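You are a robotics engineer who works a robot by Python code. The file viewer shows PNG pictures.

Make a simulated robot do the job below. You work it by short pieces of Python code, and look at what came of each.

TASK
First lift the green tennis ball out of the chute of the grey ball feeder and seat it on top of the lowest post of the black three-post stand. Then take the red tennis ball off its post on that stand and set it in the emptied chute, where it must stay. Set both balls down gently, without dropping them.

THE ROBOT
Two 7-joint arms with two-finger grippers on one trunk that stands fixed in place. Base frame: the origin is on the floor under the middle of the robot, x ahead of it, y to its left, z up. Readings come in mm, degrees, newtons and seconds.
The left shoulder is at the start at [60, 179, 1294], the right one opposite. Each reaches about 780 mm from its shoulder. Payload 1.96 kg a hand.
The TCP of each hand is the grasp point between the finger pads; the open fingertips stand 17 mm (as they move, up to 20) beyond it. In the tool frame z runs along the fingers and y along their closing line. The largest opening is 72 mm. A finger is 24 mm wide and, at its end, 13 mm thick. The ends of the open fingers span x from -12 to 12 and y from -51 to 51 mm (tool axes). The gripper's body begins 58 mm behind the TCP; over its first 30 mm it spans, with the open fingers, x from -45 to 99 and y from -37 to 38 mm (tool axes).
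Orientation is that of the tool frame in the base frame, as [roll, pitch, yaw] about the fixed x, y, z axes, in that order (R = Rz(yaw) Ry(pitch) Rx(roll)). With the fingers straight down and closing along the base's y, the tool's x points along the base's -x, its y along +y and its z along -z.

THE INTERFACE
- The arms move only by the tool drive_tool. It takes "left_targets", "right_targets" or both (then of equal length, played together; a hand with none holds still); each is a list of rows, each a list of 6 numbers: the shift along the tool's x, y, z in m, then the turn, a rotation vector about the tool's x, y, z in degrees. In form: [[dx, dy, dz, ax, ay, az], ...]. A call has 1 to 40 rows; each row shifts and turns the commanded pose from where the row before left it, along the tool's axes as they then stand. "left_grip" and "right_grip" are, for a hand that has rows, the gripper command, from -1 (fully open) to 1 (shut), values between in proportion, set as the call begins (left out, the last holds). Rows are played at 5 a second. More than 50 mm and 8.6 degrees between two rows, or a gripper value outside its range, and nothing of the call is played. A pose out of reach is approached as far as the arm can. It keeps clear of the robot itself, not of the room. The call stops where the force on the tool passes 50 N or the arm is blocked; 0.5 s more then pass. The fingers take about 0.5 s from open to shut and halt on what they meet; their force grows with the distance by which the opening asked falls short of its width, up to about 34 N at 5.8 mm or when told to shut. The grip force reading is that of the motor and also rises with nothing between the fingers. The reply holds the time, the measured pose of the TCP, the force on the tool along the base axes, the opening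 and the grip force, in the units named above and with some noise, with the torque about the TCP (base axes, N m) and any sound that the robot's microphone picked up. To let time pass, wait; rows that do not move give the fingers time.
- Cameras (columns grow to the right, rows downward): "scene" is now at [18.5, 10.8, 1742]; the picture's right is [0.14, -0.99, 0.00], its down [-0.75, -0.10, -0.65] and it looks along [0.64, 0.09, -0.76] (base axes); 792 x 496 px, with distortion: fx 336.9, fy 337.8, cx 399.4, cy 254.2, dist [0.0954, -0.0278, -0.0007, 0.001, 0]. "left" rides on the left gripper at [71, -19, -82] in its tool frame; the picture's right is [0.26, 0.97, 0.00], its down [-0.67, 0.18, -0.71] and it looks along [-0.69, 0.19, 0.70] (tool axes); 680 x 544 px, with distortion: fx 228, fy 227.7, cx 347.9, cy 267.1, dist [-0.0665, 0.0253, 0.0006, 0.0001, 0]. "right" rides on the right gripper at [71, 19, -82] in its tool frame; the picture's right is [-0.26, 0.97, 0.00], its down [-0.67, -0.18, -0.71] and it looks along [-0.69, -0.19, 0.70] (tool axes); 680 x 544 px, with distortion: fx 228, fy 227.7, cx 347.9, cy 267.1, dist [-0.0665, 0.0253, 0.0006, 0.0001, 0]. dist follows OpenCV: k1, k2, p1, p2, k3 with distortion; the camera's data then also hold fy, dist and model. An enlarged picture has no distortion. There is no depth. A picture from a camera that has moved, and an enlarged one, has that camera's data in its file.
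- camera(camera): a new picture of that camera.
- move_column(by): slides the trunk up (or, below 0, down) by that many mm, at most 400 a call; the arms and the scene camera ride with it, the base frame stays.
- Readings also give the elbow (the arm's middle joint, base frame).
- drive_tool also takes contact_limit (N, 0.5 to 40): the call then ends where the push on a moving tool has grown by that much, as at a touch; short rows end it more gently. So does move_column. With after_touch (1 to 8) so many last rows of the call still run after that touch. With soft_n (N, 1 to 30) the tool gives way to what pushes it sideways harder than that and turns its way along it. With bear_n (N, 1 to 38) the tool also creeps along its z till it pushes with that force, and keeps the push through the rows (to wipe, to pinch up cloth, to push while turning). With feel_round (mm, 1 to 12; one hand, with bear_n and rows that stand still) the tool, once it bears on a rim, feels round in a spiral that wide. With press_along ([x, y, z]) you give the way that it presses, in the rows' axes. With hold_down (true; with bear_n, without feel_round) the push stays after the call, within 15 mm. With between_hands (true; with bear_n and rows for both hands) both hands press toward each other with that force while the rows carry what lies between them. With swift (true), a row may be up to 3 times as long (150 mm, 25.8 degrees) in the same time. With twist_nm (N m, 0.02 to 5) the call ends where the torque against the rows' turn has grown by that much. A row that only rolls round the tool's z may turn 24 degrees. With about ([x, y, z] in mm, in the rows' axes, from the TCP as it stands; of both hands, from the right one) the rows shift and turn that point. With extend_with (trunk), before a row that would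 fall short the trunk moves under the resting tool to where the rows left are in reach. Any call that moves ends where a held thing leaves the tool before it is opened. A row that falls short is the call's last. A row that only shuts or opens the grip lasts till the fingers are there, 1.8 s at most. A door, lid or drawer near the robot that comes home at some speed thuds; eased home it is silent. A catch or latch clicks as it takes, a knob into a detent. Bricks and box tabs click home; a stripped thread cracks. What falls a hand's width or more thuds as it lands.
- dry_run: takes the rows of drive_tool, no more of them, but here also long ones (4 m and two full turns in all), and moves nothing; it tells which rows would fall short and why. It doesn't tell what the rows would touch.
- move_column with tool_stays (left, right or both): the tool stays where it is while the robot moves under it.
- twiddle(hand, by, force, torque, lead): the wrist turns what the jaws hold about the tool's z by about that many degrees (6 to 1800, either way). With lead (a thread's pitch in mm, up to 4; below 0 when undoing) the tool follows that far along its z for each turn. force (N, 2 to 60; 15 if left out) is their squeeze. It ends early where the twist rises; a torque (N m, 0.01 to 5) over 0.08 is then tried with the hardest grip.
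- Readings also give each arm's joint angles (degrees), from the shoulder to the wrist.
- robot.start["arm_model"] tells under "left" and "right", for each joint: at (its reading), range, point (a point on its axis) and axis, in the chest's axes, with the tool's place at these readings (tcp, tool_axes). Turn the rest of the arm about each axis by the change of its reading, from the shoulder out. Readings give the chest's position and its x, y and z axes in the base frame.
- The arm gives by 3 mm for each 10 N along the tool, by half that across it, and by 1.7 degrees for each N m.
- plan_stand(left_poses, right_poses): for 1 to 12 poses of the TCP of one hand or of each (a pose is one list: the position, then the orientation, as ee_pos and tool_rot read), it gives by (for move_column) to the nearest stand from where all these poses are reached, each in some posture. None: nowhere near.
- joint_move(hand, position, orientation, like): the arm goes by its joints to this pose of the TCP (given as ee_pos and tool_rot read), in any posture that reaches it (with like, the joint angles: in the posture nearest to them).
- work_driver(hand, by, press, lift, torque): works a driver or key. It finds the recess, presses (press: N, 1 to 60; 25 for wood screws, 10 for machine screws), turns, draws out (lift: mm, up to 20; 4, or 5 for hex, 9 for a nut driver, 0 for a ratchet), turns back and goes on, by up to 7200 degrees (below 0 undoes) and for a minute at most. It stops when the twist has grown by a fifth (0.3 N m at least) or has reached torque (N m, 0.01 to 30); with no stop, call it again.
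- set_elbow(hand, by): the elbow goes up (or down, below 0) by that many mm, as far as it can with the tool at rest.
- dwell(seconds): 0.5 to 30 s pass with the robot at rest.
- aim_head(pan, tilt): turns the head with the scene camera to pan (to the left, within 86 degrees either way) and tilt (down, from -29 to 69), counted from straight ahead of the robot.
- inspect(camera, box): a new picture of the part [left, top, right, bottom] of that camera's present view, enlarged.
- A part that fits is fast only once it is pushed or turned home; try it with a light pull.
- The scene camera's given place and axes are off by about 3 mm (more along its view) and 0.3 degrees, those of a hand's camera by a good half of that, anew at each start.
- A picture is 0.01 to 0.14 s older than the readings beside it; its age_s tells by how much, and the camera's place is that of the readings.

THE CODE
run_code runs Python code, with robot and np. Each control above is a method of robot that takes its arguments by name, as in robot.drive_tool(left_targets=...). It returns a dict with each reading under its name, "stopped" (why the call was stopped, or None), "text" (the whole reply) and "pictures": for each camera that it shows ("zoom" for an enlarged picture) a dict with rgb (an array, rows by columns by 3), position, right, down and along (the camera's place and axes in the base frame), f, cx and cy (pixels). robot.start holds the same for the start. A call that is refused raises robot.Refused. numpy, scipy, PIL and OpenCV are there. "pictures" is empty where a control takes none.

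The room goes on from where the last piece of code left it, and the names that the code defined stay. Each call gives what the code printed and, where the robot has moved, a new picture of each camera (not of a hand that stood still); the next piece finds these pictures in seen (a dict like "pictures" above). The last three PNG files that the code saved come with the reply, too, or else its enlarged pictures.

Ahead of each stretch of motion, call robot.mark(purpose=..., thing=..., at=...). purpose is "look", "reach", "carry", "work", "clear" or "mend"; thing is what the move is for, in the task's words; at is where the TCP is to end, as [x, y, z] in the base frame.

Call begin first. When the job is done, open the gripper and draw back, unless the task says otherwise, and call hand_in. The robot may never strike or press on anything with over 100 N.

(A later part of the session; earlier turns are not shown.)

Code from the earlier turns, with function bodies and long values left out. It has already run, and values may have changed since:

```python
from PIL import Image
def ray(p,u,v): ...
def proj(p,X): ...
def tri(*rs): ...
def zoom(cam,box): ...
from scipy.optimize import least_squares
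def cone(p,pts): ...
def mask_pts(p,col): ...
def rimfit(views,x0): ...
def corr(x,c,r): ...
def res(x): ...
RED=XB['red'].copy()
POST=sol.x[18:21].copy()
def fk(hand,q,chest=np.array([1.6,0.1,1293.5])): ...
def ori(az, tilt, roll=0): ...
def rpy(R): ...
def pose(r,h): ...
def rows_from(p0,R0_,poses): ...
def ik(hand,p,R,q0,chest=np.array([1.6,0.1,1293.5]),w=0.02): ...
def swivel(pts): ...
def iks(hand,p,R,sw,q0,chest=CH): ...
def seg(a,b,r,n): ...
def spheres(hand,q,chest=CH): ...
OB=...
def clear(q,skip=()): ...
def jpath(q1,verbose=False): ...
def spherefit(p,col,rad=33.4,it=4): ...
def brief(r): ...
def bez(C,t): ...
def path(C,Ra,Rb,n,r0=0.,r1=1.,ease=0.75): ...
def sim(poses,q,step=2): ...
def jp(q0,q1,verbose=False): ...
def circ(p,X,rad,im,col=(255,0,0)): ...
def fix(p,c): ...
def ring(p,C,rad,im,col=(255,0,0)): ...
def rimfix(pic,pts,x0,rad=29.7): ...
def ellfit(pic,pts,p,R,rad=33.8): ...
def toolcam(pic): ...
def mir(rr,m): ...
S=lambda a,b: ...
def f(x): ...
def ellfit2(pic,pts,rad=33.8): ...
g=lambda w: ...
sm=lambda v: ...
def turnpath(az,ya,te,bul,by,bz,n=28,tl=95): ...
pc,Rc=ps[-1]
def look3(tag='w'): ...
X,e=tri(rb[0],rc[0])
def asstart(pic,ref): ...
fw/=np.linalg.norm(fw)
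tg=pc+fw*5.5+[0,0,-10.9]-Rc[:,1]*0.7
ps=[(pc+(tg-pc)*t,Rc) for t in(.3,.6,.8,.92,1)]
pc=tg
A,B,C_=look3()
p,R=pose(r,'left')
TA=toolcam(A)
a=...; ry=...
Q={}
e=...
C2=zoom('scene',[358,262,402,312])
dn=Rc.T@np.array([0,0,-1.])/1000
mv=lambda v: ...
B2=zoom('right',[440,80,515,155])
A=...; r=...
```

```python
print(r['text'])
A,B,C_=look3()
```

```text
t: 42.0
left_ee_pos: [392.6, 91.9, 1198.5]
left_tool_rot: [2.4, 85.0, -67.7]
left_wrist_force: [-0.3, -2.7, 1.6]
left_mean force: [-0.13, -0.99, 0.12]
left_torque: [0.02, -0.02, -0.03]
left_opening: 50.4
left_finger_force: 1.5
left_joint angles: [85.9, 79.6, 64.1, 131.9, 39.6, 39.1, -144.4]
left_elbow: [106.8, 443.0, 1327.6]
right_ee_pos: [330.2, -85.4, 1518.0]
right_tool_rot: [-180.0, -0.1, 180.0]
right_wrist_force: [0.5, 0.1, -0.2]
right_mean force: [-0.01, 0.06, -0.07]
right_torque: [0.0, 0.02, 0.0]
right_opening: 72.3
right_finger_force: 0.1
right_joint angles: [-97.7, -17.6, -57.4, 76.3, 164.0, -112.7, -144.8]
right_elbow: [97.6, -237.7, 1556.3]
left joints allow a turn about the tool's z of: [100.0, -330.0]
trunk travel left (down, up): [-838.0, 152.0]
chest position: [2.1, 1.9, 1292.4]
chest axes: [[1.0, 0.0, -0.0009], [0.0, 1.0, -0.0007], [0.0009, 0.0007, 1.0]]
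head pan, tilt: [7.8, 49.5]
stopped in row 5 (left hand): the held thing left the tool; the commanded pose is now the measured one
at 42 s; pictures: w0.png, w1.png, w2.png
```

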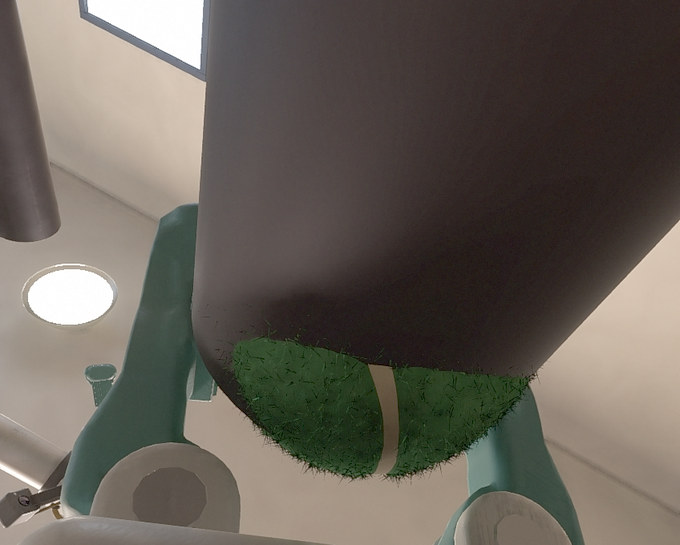

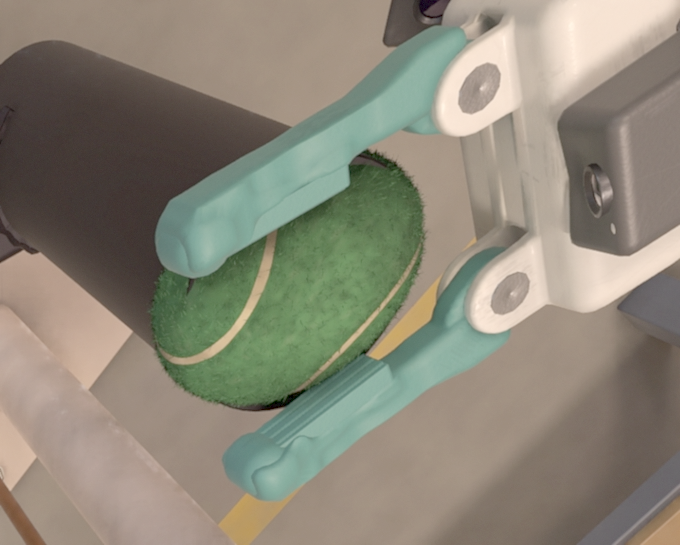

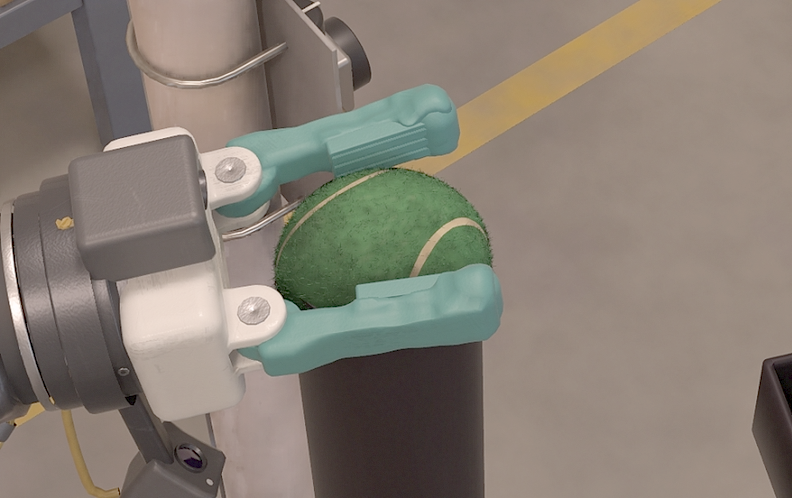

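```python
p,R=pose(r,'left')
def ellw(views,R,x0):
    def f(x):
        A_=np.diag([1/33.4,1/x[3],1/33.4]);out=[]
        for pic,pts in views:
            for q_ in pts:
                o,d=ray(pic,*q_);o=A_@R.T@(o-x[:3]);d=A_@R.T@d;d/=np.linalg.norm(d);out.append((np.linalg.norm(np.cross(o,d))-1)*33)
        return out
    z=least_squares(f,x0);return z.x.round(1),z.fun.round(1)
print(ellw([(B,[(151,325),(160,368),(190,395),(230,407),(300,398),(360,362),(405,300),(425,235),(415,180),(392,157),(160,280)]),(C_,[(275,265),(285,225),(315,190),(360,170),(410,169),(455,187),(485,225),(492,255)])],R,[389.7,103.6,1173.6,28]))
```

```text
(array([ 390.1,  104.1, 1172.7,   29.2]), array([ 0. ,  0.5, -0.2, -0.4,  0.6,  1.1,  0. ,  0.1,  0.4,  0.1, -0.6,
       -0.8, -0.3, -0.3, -0.7, -0.6,  0.1,  0.1,  0. ]))
at 42 s; pictures: none, as the robot has not moved
```

```python
r=robot.drive_tool(left_targets=[[0]*6],left_grip=1);brief(r);print(r['left_torque'])
B2=zoom('right',[440,80,515,155])
Image.fromarray((255*(B2['rgb']/255.)**0.55).astype(np.uint8)).save('x0.png')
if 20<r['left_opening']<42 and r['left_finger_force']>15:
    r=robot.drive_tool(left_targets=[mv(-dn*d) for d in (1,2,3)]);brief(r)
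    B3=zoom('right',[440,80,515,155]);A=zoom('left',[220,110,480,350])
    for i,p_ in enumerate((B3,A)):Image.fromarray((255*(p_['rgb']/255.)**0.55).astype(np.uint8)).save(f'x{i+1}.png')
```

```text
t 43.4 stop None p [392.8, 91.8, 1198.2] rot [2.0, 84.8, -68.1] F [-0.5, 0.0, 0.7] open 33.2 ff 30.1 q [86.0, 79.8, 64.0, 131.9, 39.5, 39.1, -144.4] elb [110.7, 444.1, 1323.1] chest [2.3, 1.9, 1292.2]
    left_mean force : [-0.02, -0.03, 0.03]
    right_mean force : [0.06, 0.18, -0.03]
    left joints allow a turn about the tool's z of : [100.0, -330.0]
[-0.01, 0.03, 0.01]
t 44.3 stop None p [394.0, 93.2, 1204.3] rot [2.0, 84.8, -68.1] F [0.3, -0.3, -0.9] open 33.2 ff 29.8 q [86.3, 79.2, 65.0, 132.1, 39.8, 39.0, -143.7] elb [109.7, 444.5, 1331.2] chest [2.3, 1.9, 1292.2]
    left joints allow a turn about the tool's z of : [100.0, -330.0]
at 44 s; pictures: scene, left, x0.png, x1.png, x2.png
```

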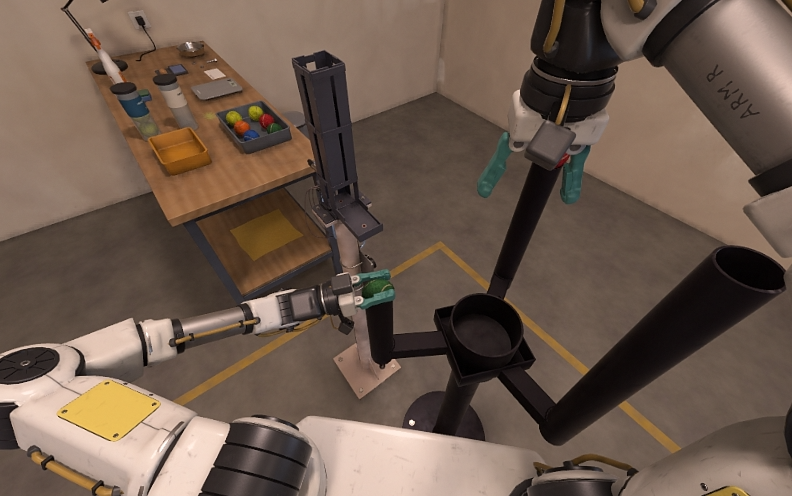

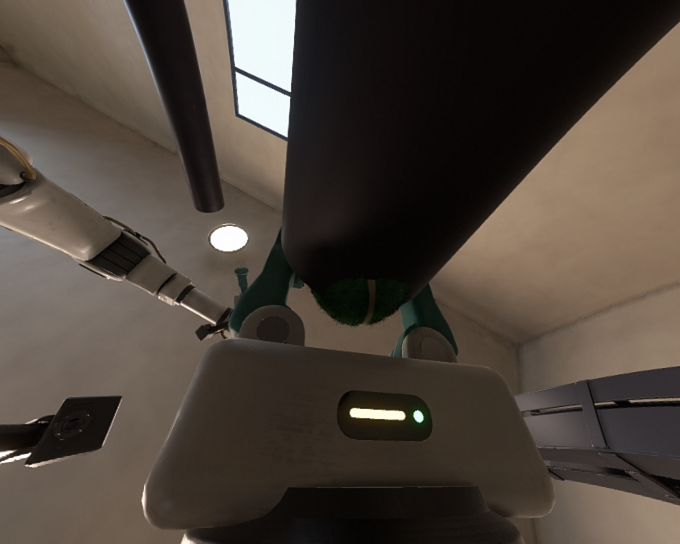

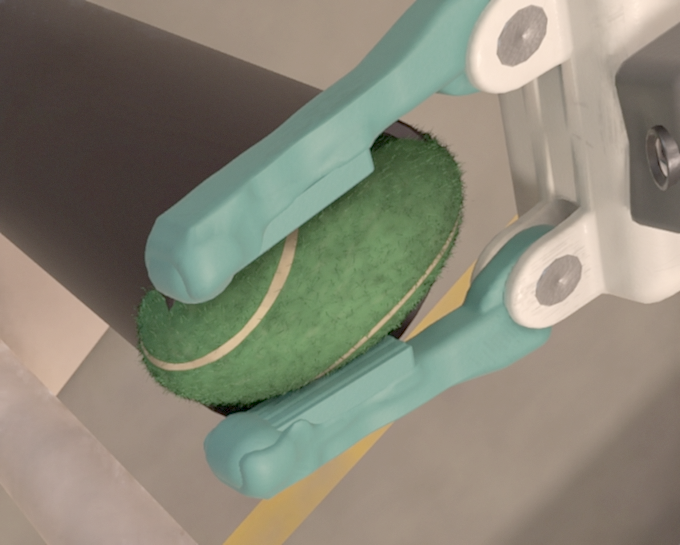

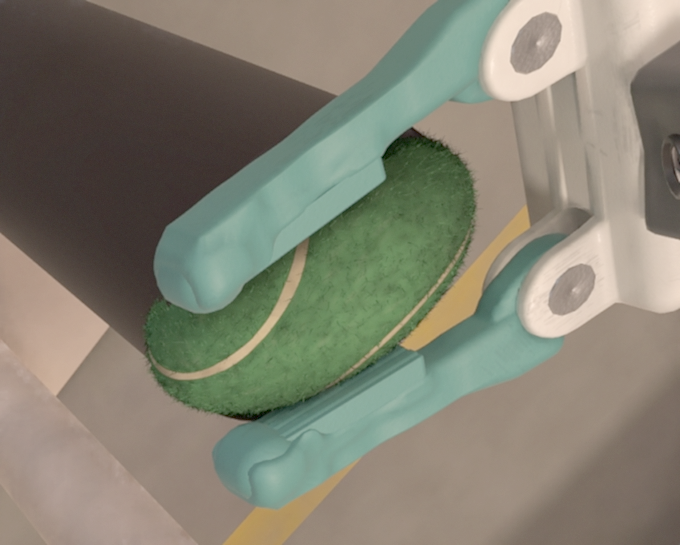

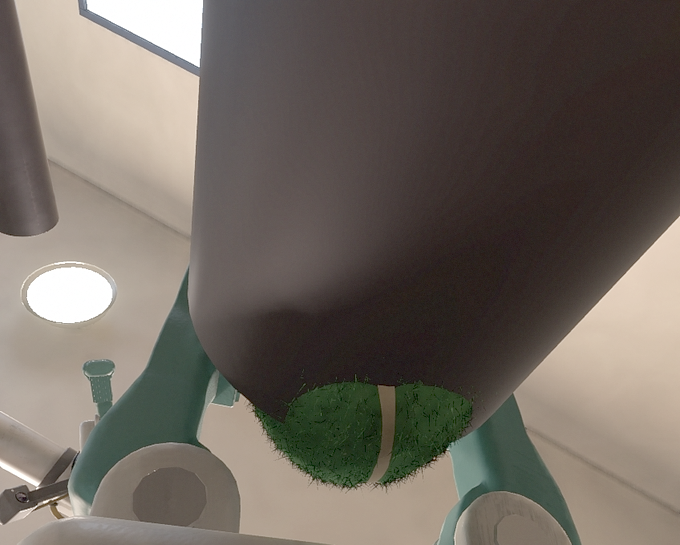

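```python
A,B,C_=look3()
p,R=pose(r,'left')
Bf=fix(B3,1)
print(p,R.round(3))
```

```text
[ 394.    93.2 1204.3] [[ 0.034  0.94   0.339]
 [-0.084  0.341 -0.936]
 [-0.996  0.003  0.091]]
at 44 s; pictures: w0.png, w1.png, w2.png
```

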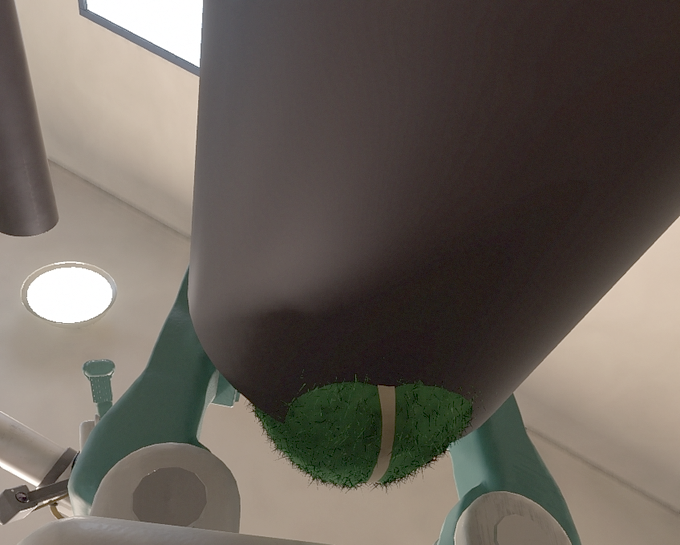

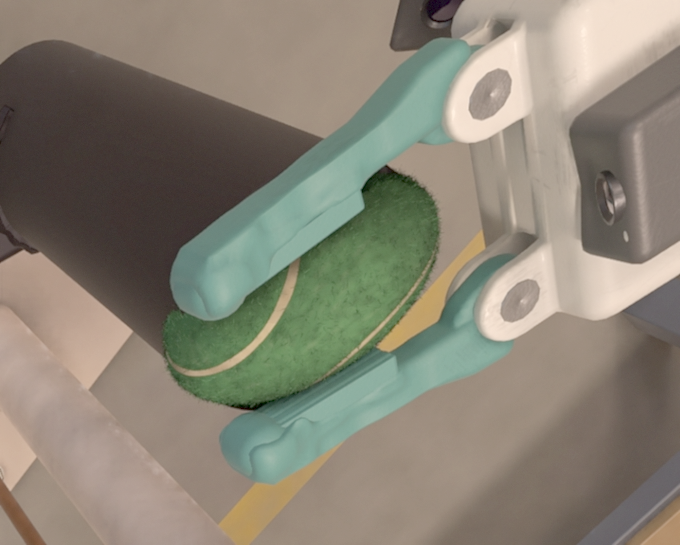

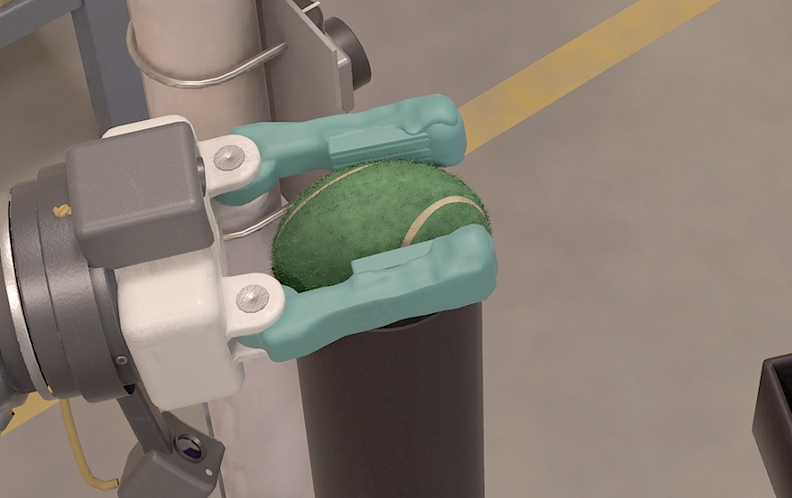

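```python
xb,e=ellw([(B,[(164,345),(173,375),(200,398),(240,407),(290,395),(340,373),(400,322),(428,275),(439,225),(428,190),(398,173),(170,315)]),(C_,[(272,255),(283,220),(310,188),(350,166),(400,160),(445,171),(475,195),(490,222)])],R,[389.7,103.6,1180,22])
print(xb,e,'rel rim',xb[:3]-[389.6,103.4,1184.8],'fw',(xb[:3]-[389.6,103.4,1184.8])@fw)
ps=[(p+[0,0,30]-fw*5,R),(p+[0,0,30]-fw*21,R),(p+[0,0,42]-fw*21,R),(p+[0,0,45]-fw*40,R)]
sim(ps,r['left_joint angles'],1)
print(robot.dry_run(left_targets=rows_from(p,R,ps))['text'])
```

```text
[ 391.   104.3 1180.8   22.4] [-0.4 -0.4 -0.1  0.7 -0.   0.6  0.5 -0.2 -0.   0.5 -0.  -1.  -0.6 -0.9
 -0.7 -0.2 -0.4 -0.2 -0.2  0.3] rel rim [ 1.4  0.9 -4. ] fw -0.3668951580513808
0 [ 392.   98. 1234.] [  89.   75.   69.  134.   42.   40. -140.] 0.0 {'right': (247, 'upper'), 'tower': (268, 'fing'), 'low': (16, 'cam'), 'redpost': (351, 'fing'), 'cup': (202, 'fing'), 'tray': (181, 'fing')}
1 [ 387.  113. 1234.] [  91.   74.   69.  134.   40.   43. -139.] 0.0 {'right': (247, 'upper'), 'tower': (268, 'fing'), 'low': (28, 'fing'), 'redpost': (366, 'fing'), 'cup': (214, 'fing'), 'tray': (182, 'fing')}
2 [ 387.  113. 1246.] [  92.   72.   71.  134.   41.   43. -137.] 0.0 {'right': (247, 'upper'), 'tower': (268, 'fing'), 'low': (29, 'cam'), 'redpost': (366, 'fing'), 'cup': (222, 'fing'), 'tray': (189, 'fing')}
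3 [ 380.  131. 1249.] [  95.   70.   71.  134.   40.   47. -136.] 0.0 {'right': (247, 'upper'), 'tower': (268, 'fing'), 'low': (42, 'fing'), 'redpost': (385, 'fing'), 'cup': (238, 'fing'), 'tray': (192, 'fing')}
every row is in reach
at 44 s; pictures: scene
```

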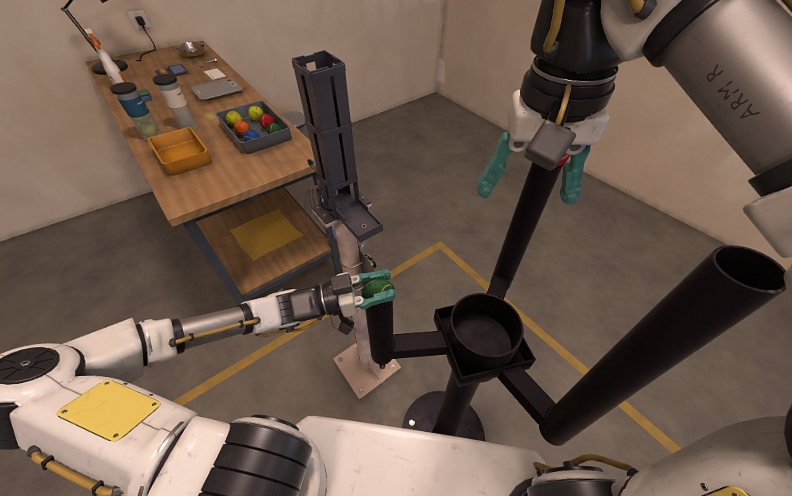

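```python
lat=R[:,1]
W=[(0,4),(0,9),(0,14),(1,19),(3,23),(7,26),(11.5,27.5),(16,27.5),(19,26.3),(19.5,25),(19.5,24),(19.5,23.1),(19.5,22.3),(19.5,21.5),(19.5,20.7),(19.5,19.9),(19.5,19.1),(19.5,18.3)]
ps=[(p+[0,0,4],R)]+[(p-fw*b+[0,0,z+4]-lat*1.2*min(1,(i+1)/3),R) for i,(b,z) in enumerate(W)]
r=robot.drive_tool(left_targets=rows_from(p,R,ps),contact_limit=2.5);brief(r)
print('ball height over rim about',r['left_ee_pos'][2]-p[2]-4)
pRef=p.copy()
A,B,C_=look3()
```

```text
t 48.7 stop stopped in row 19 (left hand): the force on the tool changed by as much as was asked; the commanded pose now lies on the row's line, as far along as the tool got p [386.8, 111.9, 1229.0] rot [2.3, 84.8, -67.8] F [0.5, 0.5, -0.7] open 33.2 ff 29.8 q [91.3, 74.9, 68.5, 134.1, 39.5, 42.1, -139.1] elb [85.7, 444.7, 1351.2] chest [2.4, 2.0, 1292.2]
    left joints allow a turn about the tool's z of : [110.0, -320.0]
    stopped in row 19 (left hand) : the force on the tool changed by as much as was asked; the commanded pose now lies on the row's line, as far along as the tool got
ball height over rim about 20.700000000000045
at 49 s; pictures: scene, left, w0.png, w1.png, w2.png
```

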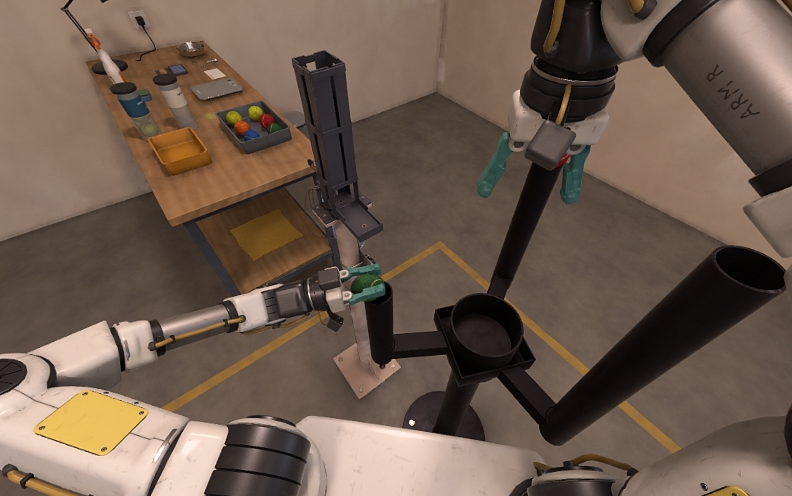

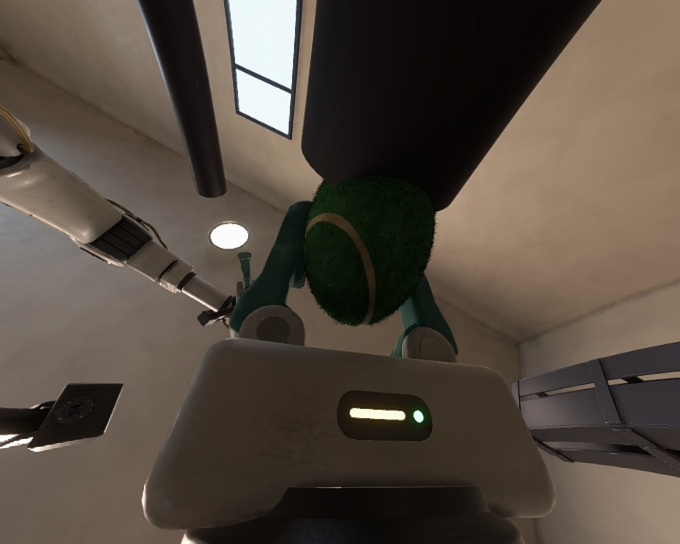

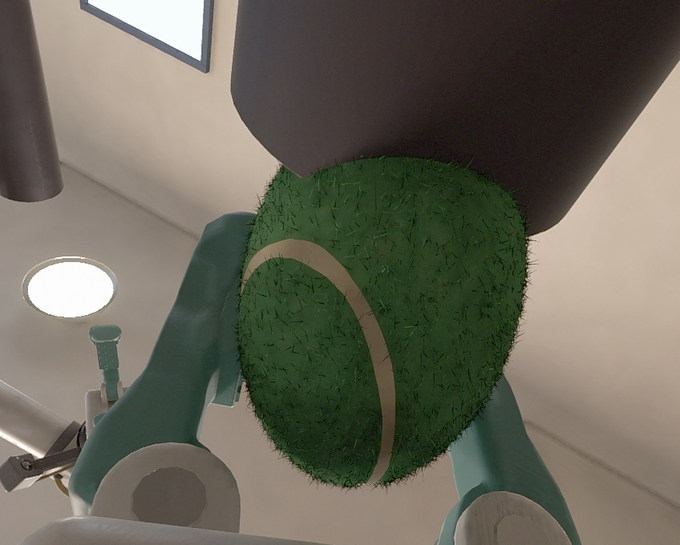

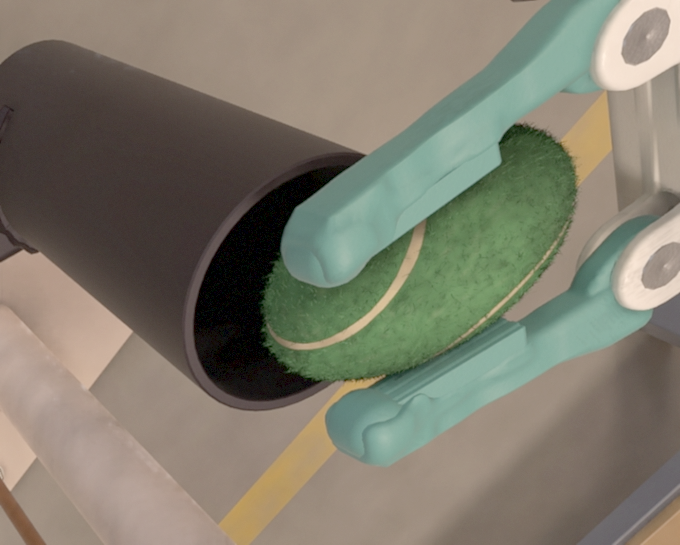

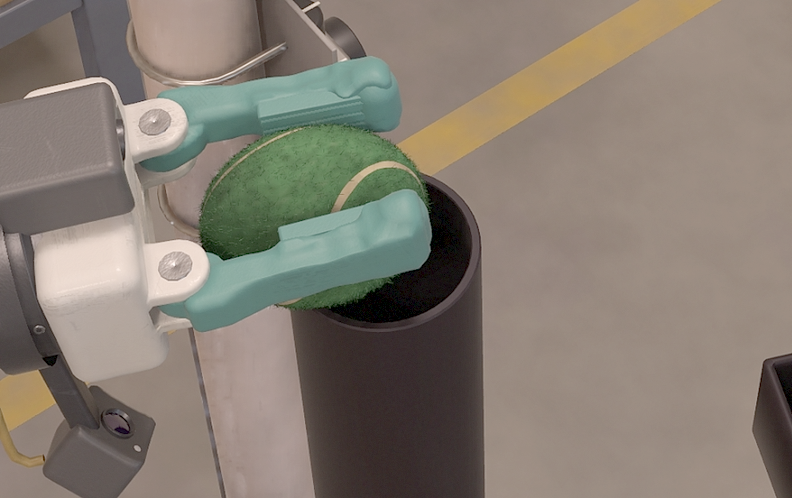

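```python
def autofit(R,x0,show=False):
    b=fix(zoom('right',[440,75,540,165]),1);c=fix(zoom('scene',[335,250,415,325]),0);views=[]
    for pic in(b,c):
        im=pic['rgb'].astype(float)
        pts=mask_pts(pic,'g')
        views.append((pic,pts))
    def f(x):
        A_=np.diag([1/33.8,1/x[3],1/33.8]);out=[]
        for pic,pts in views:
            for q_ in pts:
                o,d=ray(pic,*q_);o=A_@R.T@(o-x[:3]);d=A_@R.T@d;d/=np.linalg.norm(d);v=(np.linalg.norm(np.cross(o,d))-1)*33
                out.append(v if v>0 else -0.6*np.sqrt(np.log1p((v/.6)**2)))
        return out
    z=least_squares(f,x0);d=z.x[:3]-[389.6,103.4,1184.8]
    print('ball fw %.1f lat %.1f up %.1f r %.1f'%(d@fw,d@lat,d[2],z.x[3]-.4))
    if show:
        for i,p_ in enumerate((b,c)):Image.fromarray((255*(p_['rgb']/255.)**0.55).astype(np.uint8)).save(f'y{i}.png')
    return z.x
xb=autofit(R,np.r_[np.array([389.6,103.4,1205.5])-fw*20,22])
r=robot.drive_tool(left_targets=[[0]*6],left_grip=g(37.5));brief(r)
xb=autofit(R,xb,True)
```

```text
ball fw -19.1 lat 0.4 up 19.5 r 23.1
t 49.6 stop None p [385.3, 108.9, 1229.9] rot [3.2, 85.1, -67.1] F [-0.9, -0.5, 5.8] open 40.8 ff 12.8 q [91.3, 74.5, 68.8, 134.3, 39.6, 42.0, -138.9] elb [86.9, 444.4, 1353.6] chest [-0.7, 0.1, 1293.1]
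    left_mean force : [0.49, -0.34, 3.93]
    right_mean force : [0.18, 0.1, -0.04]
    left joints allow a turn about the tool's z of : [110.0, -320.0]
ball fw -18.1 lat 0.6 up 19.0 r 24.6
at 50 s; pictures: scene, left, y0.png, y1.png
```

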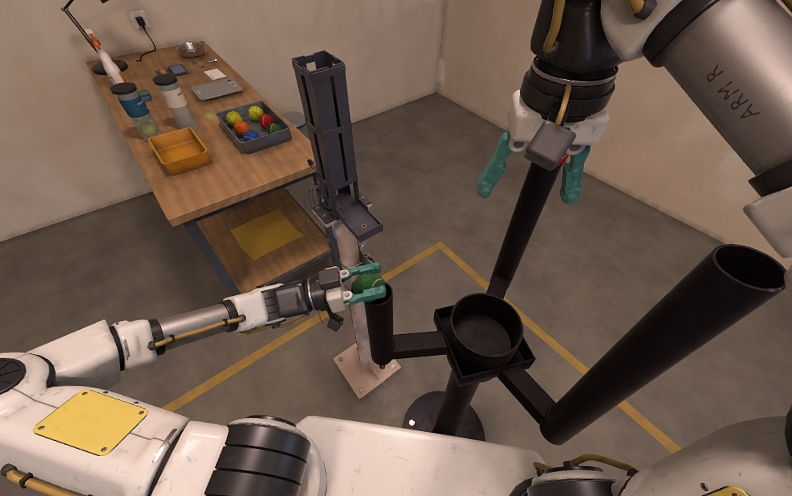

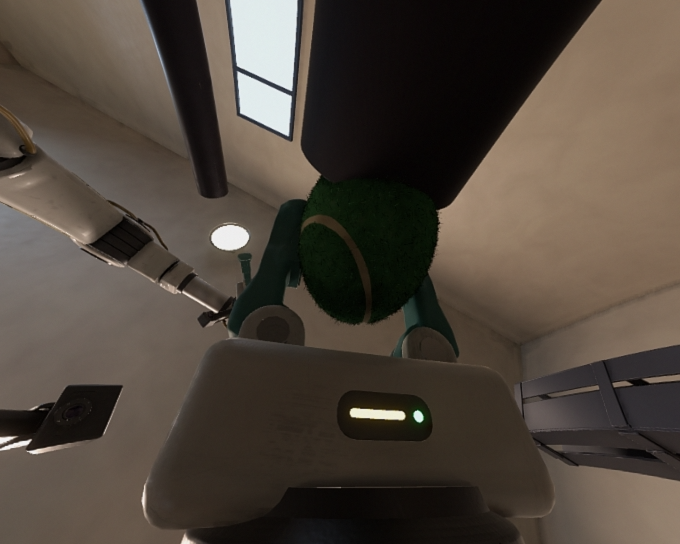

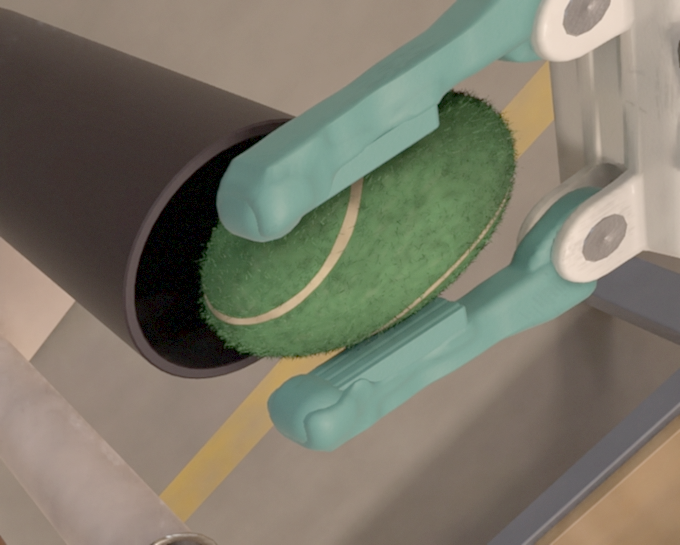

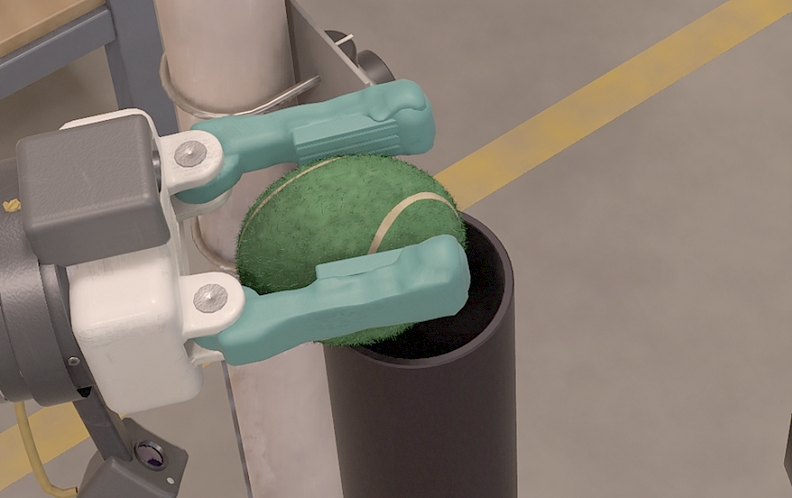

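```python
for w in (42.5,47.5,52.5):
    upm=float(np.clip((r['left_wrist_force'][2]-5)/6.7,0,2.5))+(0.4 if r['left_wrist_force'][2]>3 else 0)
    r=robot.drive_tool(left_targets=[mv(-dn*upm*.3),mv(-dn*upm*.7),[0]*6],left_grip=g(w));print(w,round(upm,1),r['t'],r['stopped'],r['left_ee_pos'],r['left_wrist_force'],r['left_opening'],r['left_finger_force'])
    xb=autofit(R,xb,True)
    if r['stopped'] or (xb[:3]-[389.6,103.4,1184.8])@fw>-12 or r['left_wrist_force'][2]>20:break
```

```text
42.5 0.5 50.9 None [385.4, 108.7, 1230.3] [0.0, -2.2, 3.2] 44.4 9.0
ball fw -17.0 lat 0.8 up 19.2 r 25.9
47.5 0.4 52.1 None [385.2, 109.2, 1230.6] [0.9, -2.3, 5.8] 49.5 4.9
ball fw -16.8 lat 0.6 up 20.2 r 27.2
52.5 0.5 53.3 None [385.8, 109.9, 1231.4] [1.2, -1.6, 6.7] 53.6 3.5
ball fw -16.4 lat 0.7 up 21.3 r 27.8
at 53 s; pictures: scene, left, y0.png, y1.png
```

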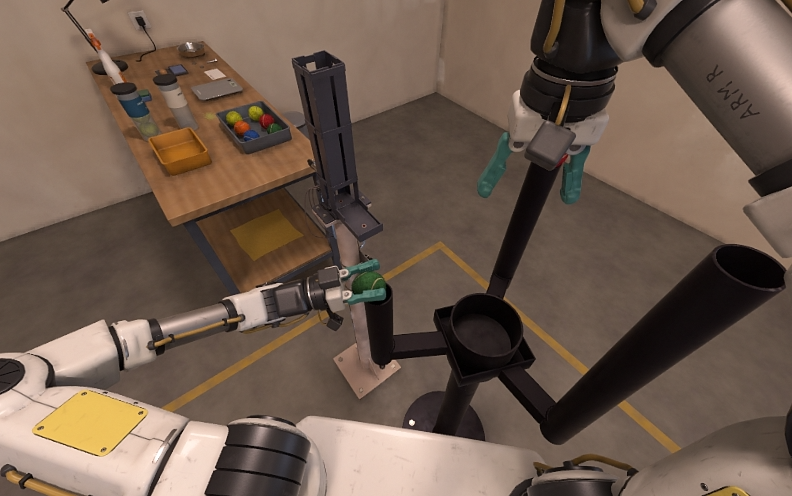

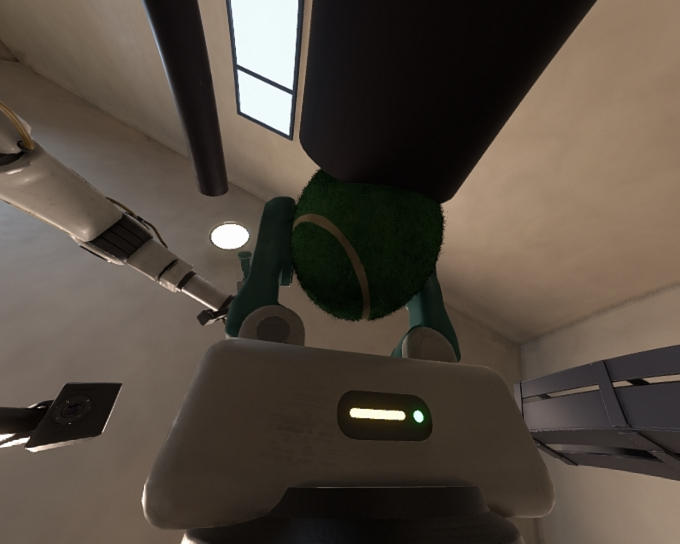

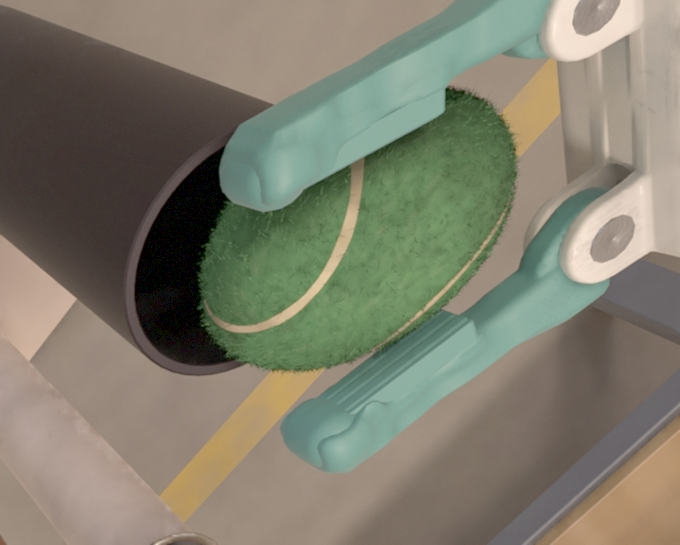

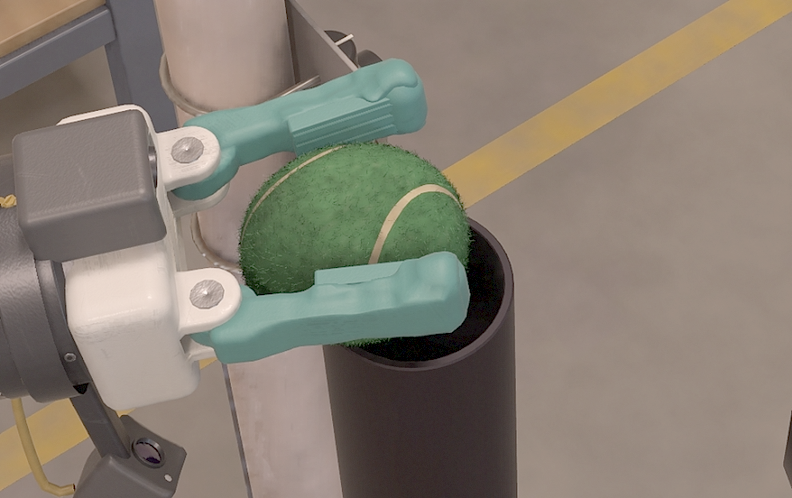

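```python
for w in (57.5,62,66):
    upm=float(np.clip((r['left_wrist_force'][2]-6)/6.7,0,2.5))
    r=robot.drive_tool(left_targets=[mv(-dn*upm)] if upm>.3 else [[0]*6],left_grip=g(w));print(w,round(upm,1),r['t'],r['stopped'],r['left_ee_pos'],r['left_wrist_force'],r['left_opening'],r['left_finger_force'])
    xb=autofit(R,xb,True)
    if r['stopped'] or (xb[:3]-[389.6,103.4,1184.8])@fw>-8 or r['left_wrist_force'][2]>20:break
```

```text
57.5 0.1 54.4 None [385.9, 109.7, 1231.8] [0.0, -1.8, 2.0] 58.6 2.5
ball fw -15.4 lat 0.5 up 22.5 r 29.8
62 0.0 55.1 None [386.0, 109.8, 1231.9] [0.6, -1.3, 4.3] 63.1 1.6
ball fw -14.6 lat 0.5 up 23.1 r 31.5
66 0.0 56.2 None [385.7, 109.8, 1232.5] [-0.5, 1.0, -0.1] 65.7 0.0
ball fw -0.9 lat -1.9 up 16.7 r 32.2
at 56 s; pictures: scene, left, y0.png, y1.png
```

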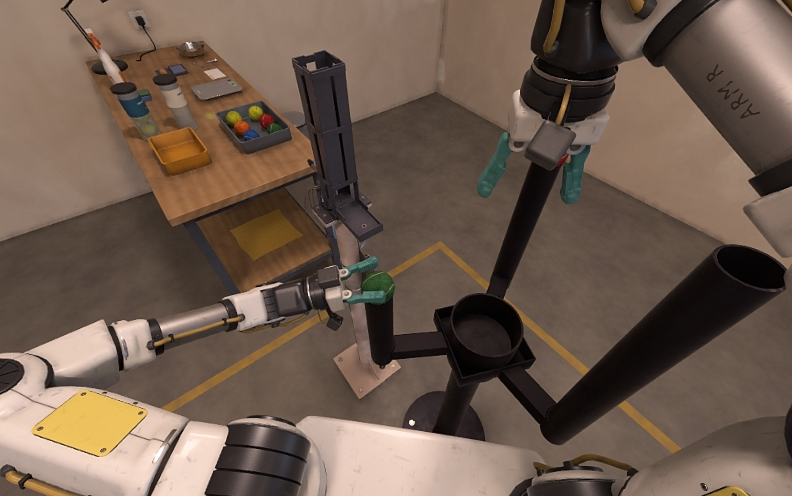

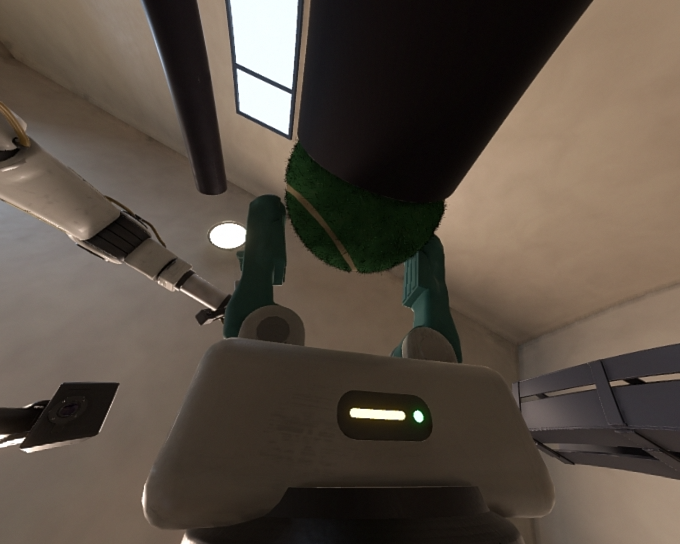

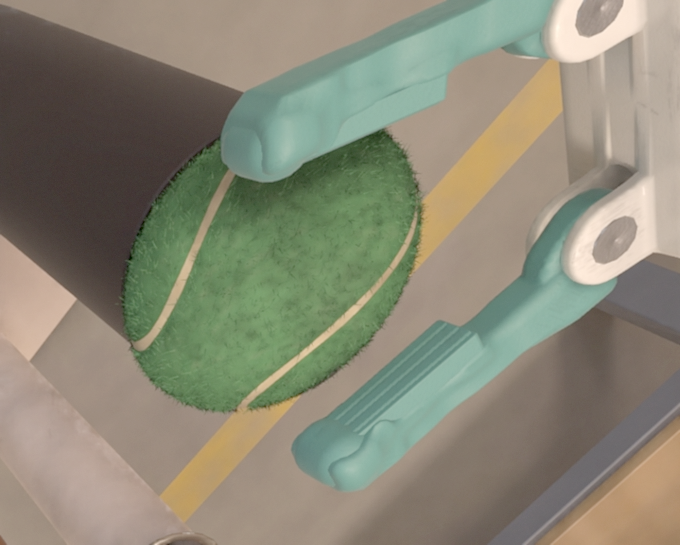

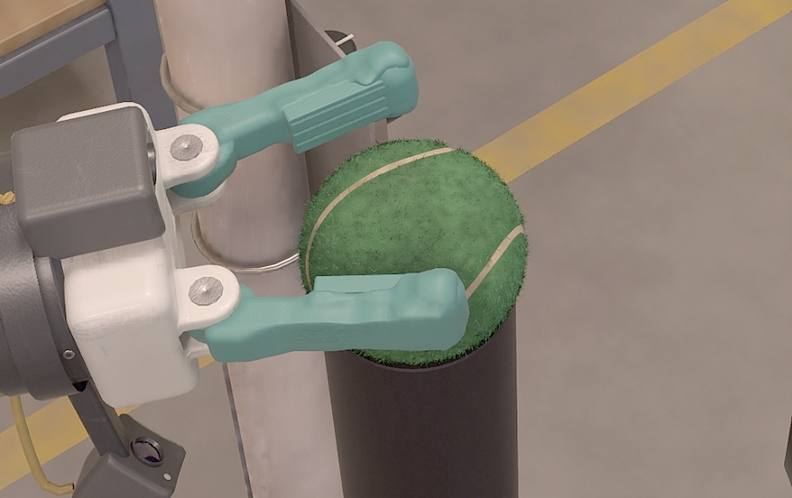

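```python
A=zoom('left',[250,90,480,300]);TA=toolcam(A)
Image.fromarray((255*(A['rgb']/255.)**0.5).astype(np.uint8)).save('y0.png')
b=fix(zoom('right',[440,75,540,165]),1);c=fix(zoom('scene',[335,250,415,325]),0)
rb=cone(b,[(122,305),(132,250),(160,197),(200,153),(132,355),(165,395),(225,411),(290,400),(350,362),(400,295),(422,215),(412,160),(390,131)])
rc=cone(c,[(300,252),(312,200),(350,157),(412,139),(470,155),(510,195),(526,250),(513,305),(475,346),(415,365),(365,355)])
X,e=tri(rb[0],rc[0]);print('ball',X,e,[np.linalg.norm(X-q_[0][0])*np.sin(q_[1]) for q_ in(rb,rc)])
rz=zoom('right',[290,290,370,360])
```

```text
ball [ 387.21756682  103.35332156 1202.57465975] [0.3, 0.3] [np.float64(33.203242741218666), np.float64(32.907533437965135)]
at 56 s; pictures: y0.png
```

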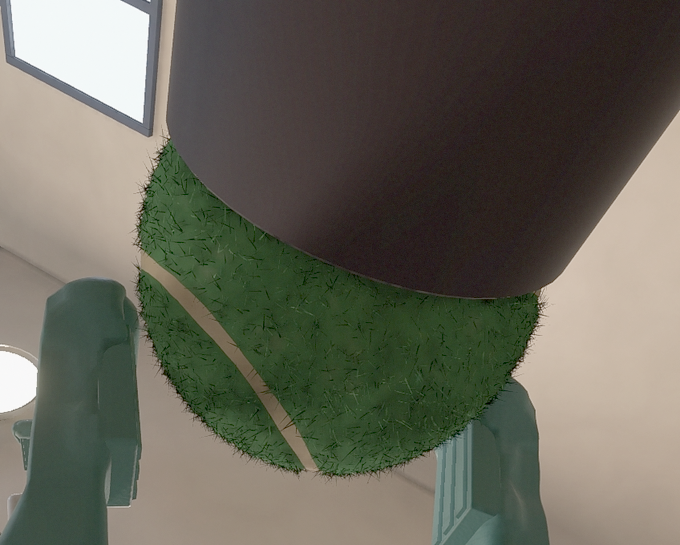

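```python
ry,a,e=cone(A,[(165,143),(146,190),(137,250),(143,320),(175,388),(235,445),(310,472),(385,470),(450,437),(505,382),(533,328),(541,298)])
Xb=ry[0]+ry[1]*33.4/np.sin(a)
Cr,e2=rimfix(A,[(168,133),(190,168),(235,210),(300,250),(370,280),(440,296),(500,299),(540,290),(560,277)],POST,29.6)
print('ball',Xb,'rim',Cr,'diff',Xb-Cr,e,e2)
OB['low']=np.array(seg([389.5,104,1000],[389.5,104,1165],30,16)+[[389.5,104,1205,34]])
p,R=pose(r,'left');q0=np.array(r['left_joint angles'])
for off in ([30,12,35],[60,15,45],[10,10,45]):
  qs,e=ik('left',p+off,R,q0)
  for az,tl in((-30,88),(-25,85),(-40,88),(-50,90)):
    Rr=ori(az,tl)
    for sw in (60,80):
        q1,e=iks('left',RED-Rr[:,2]*85,Rr,sw,np.array([15,65,75,90,20,-30,-90.]))
        q2,e2=ik('left',RED+[0,0,45],Rr,q1)
        print(off,az,tl,sw,q1.round(),round(e,1),jp(qs,q1),q2.round(),round(e2,1),clear(q2)['right'])
```

```text
ball [ 389.97195446  100.03172517 1207.43745501] rim [ 388.59048045  102.40633651 1186.70311051] diff [ 1.38147401 -2.37461133 20.7343445 ] [ 0.21  0.03 -0.16 -0.05 -0.09 -0.03  0.02  0.27 -0.05 -0.06 -0.03 -0.06] [-0.8  1.1  0.7  0.  -1.3 -0.2  0.1  0.5 -0.1]
[30, 12, 35] -30 88 60 [ 14.  62.  77.  93.  17. -43. -73.] 0.0 (420, 353, (97, 'fore'), (-7, 'cam'), (49, 'fing')) [ -4.  65.  70.  58.  31. -27. -89.] 0.0 (86, 'fore')
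[30, 12, 35] -30 88 80 [ 16.  77.  90.  93.  15. -47. -91.] 0.0 (390, 353, (115, 'fore'), (-5, 'cam'), (54, 'fing')) [  -2.   75.   88.   58.   28.  -32. -104.] 0.0 (108, 'fore')
[30, 12, 35] -25 85 60 [ 11.  61.  78.  91.  26. -49. -80.] 0.0 (428, 358, (78, 'fore'), (-5, 'cam'), (44, 'fing')) [ -7.  67.  74.  56.  38. -35. -99.] 0.0 (78, 'fore')
[30, 12, 35] -25 85 80 [ 12.  76.  91.  91.  21. -54. -95.] 0.0 (401, 358, (97, 'wrist'), (-3, 'cam'), (50, 'fing')) [  -5.   76.   90.   56.   30.  -39. -110.] 0.0 (98, 'fore')
[30, 12, 35] -40 88 60 [ 20.  62.  77.  92.   7. -28. -66.] 0.0 (405, 347, (120, 'fore'), (-3, 'cam'), (55, 'fing')) [ -4.  60.  60.  57.  22. -11. -70.] 0.0 (85, 'fore')
[30, 12, 35] -40 88 80 [ 22.  77.  90.  92.  16. -30. -93.] 0.0 (372, 347, (128, 'wrist'), (-4, 'cam'), (59, 'fing')) [   0.   70.   78.   57.   36.  -16. -103.] 0.0 (111, 'fore')
[30, 12, 35] -50 90 60 [ 22.  63.  74.  88. -29. -15. -32.] 0.0 (419, 344, (152, 'fore'), (-10, 'fing'), (56, 'fing')) [  1.  69.  74.  53. -31.   0. -34.] 0.0 (125, 'fore')
[30, 12, 35] -50 90 80 [ 25.  78.  89.  88.   8. -13. -86.] 0.0 (363, 344, (161, 'wrist'), (0, 'cam'), (58, 'fing')) [  1.  69.  74.  53.  15.   0. -78.] 0.0 (124, 'fore')
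[60, 15, 45] -30 88 60 [ 14.  62.  77.  93.  17. -43. -73.] 0.0 (397, 339, (97, 'fore'), (5, 'cam'), (48, 'fing')) [ -4.  65.  70.  58.  31. -27. -89.] 0.0 (86, 'fore')
[60, 15, 45] -30 88 80 [ 16.  77.  90.  93.  15. -47. -91.] 0.0 (371, 339, (115, 'fore'), (6, 'cam'), (53, 'fing')) [  -2.   75.   88.   58.   28.  -32. -104.] 0.0 (108, 'fore')
[60, 15, 45] -25 85 60 [ 11.  61.  78.  91.  26. -49. -80.] 0.0 (405, 345, (78, 'fore'), (8, 'cam'), (44, 'fing')) [ -7.  67.  74.  56.  38. -35. -99.] 0.0 (78, 'fore')
[60, 15, 45] -25 85 80 [ 12.  76.  91.  91.  21. -54. -95.] 0.0 (382, 345, (97, 'wrist'), (8, 'cam'), (49, 'fing')) [  -5.   76.   90.   56.   30.  -39. -110.] 0.0 (98, 'fore')
[60, 15, 45] -40 88 60 [ 20.  62.  77.  92.   7. -28. -66.] 0.0 (382, 332, (120, 'fore'), (7, 'cam'), (55, 'fing')) [ -4.  60.  60.  57.  22. -11. -70.] 0.0 (85, 'fore')
[60, 15, 45] -40 88 80 [ 22.  77.  90.  92.  16. -30. -93.] 0.0 (353, 332, (128, 'wrist'), (7, 'cam'), (59, 'fing')) [   0.   70.   78.   57.   36.  -16. -103.] 0.0 (111, 'fore')
[60, 15, 45] -50 90 60 [ 22.  63.  74.  88. -29. -15. -32.] 0.0 (396, 328, (152, 'fore'), (13, 'fing'), (56, 'fing')) [  1.  69.  74.  53. -31.   0. -34.] 0.0 (125, 'fore')
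[60, 15, 45] -50 90 80 [ 25.  78.  89.  88.   8. -13. -86.] 0.0 (343, 328, (161, 'wrist'), (10, 'cam'), (58, 'fing')) [  1.  69.  74.  53.  15.   0. -78.] 0.0 (124, 'fore')
[10, 10, 45] -30 88 60 [ 14.  62.  77.  93.  17. -43. -73.] 0.0 (429, 359, (97, 'fore'), (-14, 'cam'), (50, 'fing')) [ -4.  65.  70.  58.  31. -27. -89.] 0.0 (86, 'fore')
[10, 10, 45] -30 88 80 [ 16.  77.  90.  93.  15. -47. -91.] 0.0 (397, 359, (115, 'fore'), (-14, 'cam'), (55, 'fing')) [  -2.   75.   88.   58.   28.  -32. -104.] 0.0 (108, 'fore')
[10, 10, 45] -25 85 60 [ 11.  61.  78.  91.  26. -49. -80.] 0.0 (437, 364, (78, 'fore'), (-12, 'cam'), (46, 'fing')) [ -7.  67.  74.  56.  38. -35. -99.] 0.0 (78, 'fore')
[10, 10, 45] -25 85 80 [ 12.  76.  91.  91.  21. -54. -95.] 0.0 (408, 364, (97, 'wrist'), (-13, 'cam'), (51, 'fing')) [  -5.   76.   90.   56.   30.  -39. -110.] 0.0 (98, 'fore')
[10, 10, 45] -40 88 60 [ 20.  62.  77.  92.   7. -28. -66.] 0.0 (415, 354, (120, 'fore'), (-9, 'cam'), (56, 'fing')) [ -4.  60.  60.  57.  22. -11. -70.] 0.0 (85, 'fore')
[10, 10, 45] -40 88 80 [ 22.  77.  90.  92.  16. -30. -93.] 0.0 (380, 354, (128, 'wrist'), (-14, 'cam'), (59, 'fing')) [   0.   70.   78.   57.   36.  -16. -103.] 0.0 (111, 'fore')
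[10, 10, 45] -50 90 60 [ 22.  63.  74.  88. -29. -15. -32.] 0.0 (430, 351, (152, 'fore'), (-8, 'fing'), (57, 'fing')) [  1.  69.  74.  53. -31.   0. -34.] 0.0 (125, 'fore')
[10, 10, 45] -50 90 80 [ 25.  78.  89.  88.   8. -13. -86.] 0.0 (372, 351, (161, 'wrist'), (-9, 'cam'), (58, 'fing')) [  1.  69.  74.  53.  15.   0. -78.] 0.0 (124, 'fore')
at 56 s; pictures: none, as the robot has not moved
```

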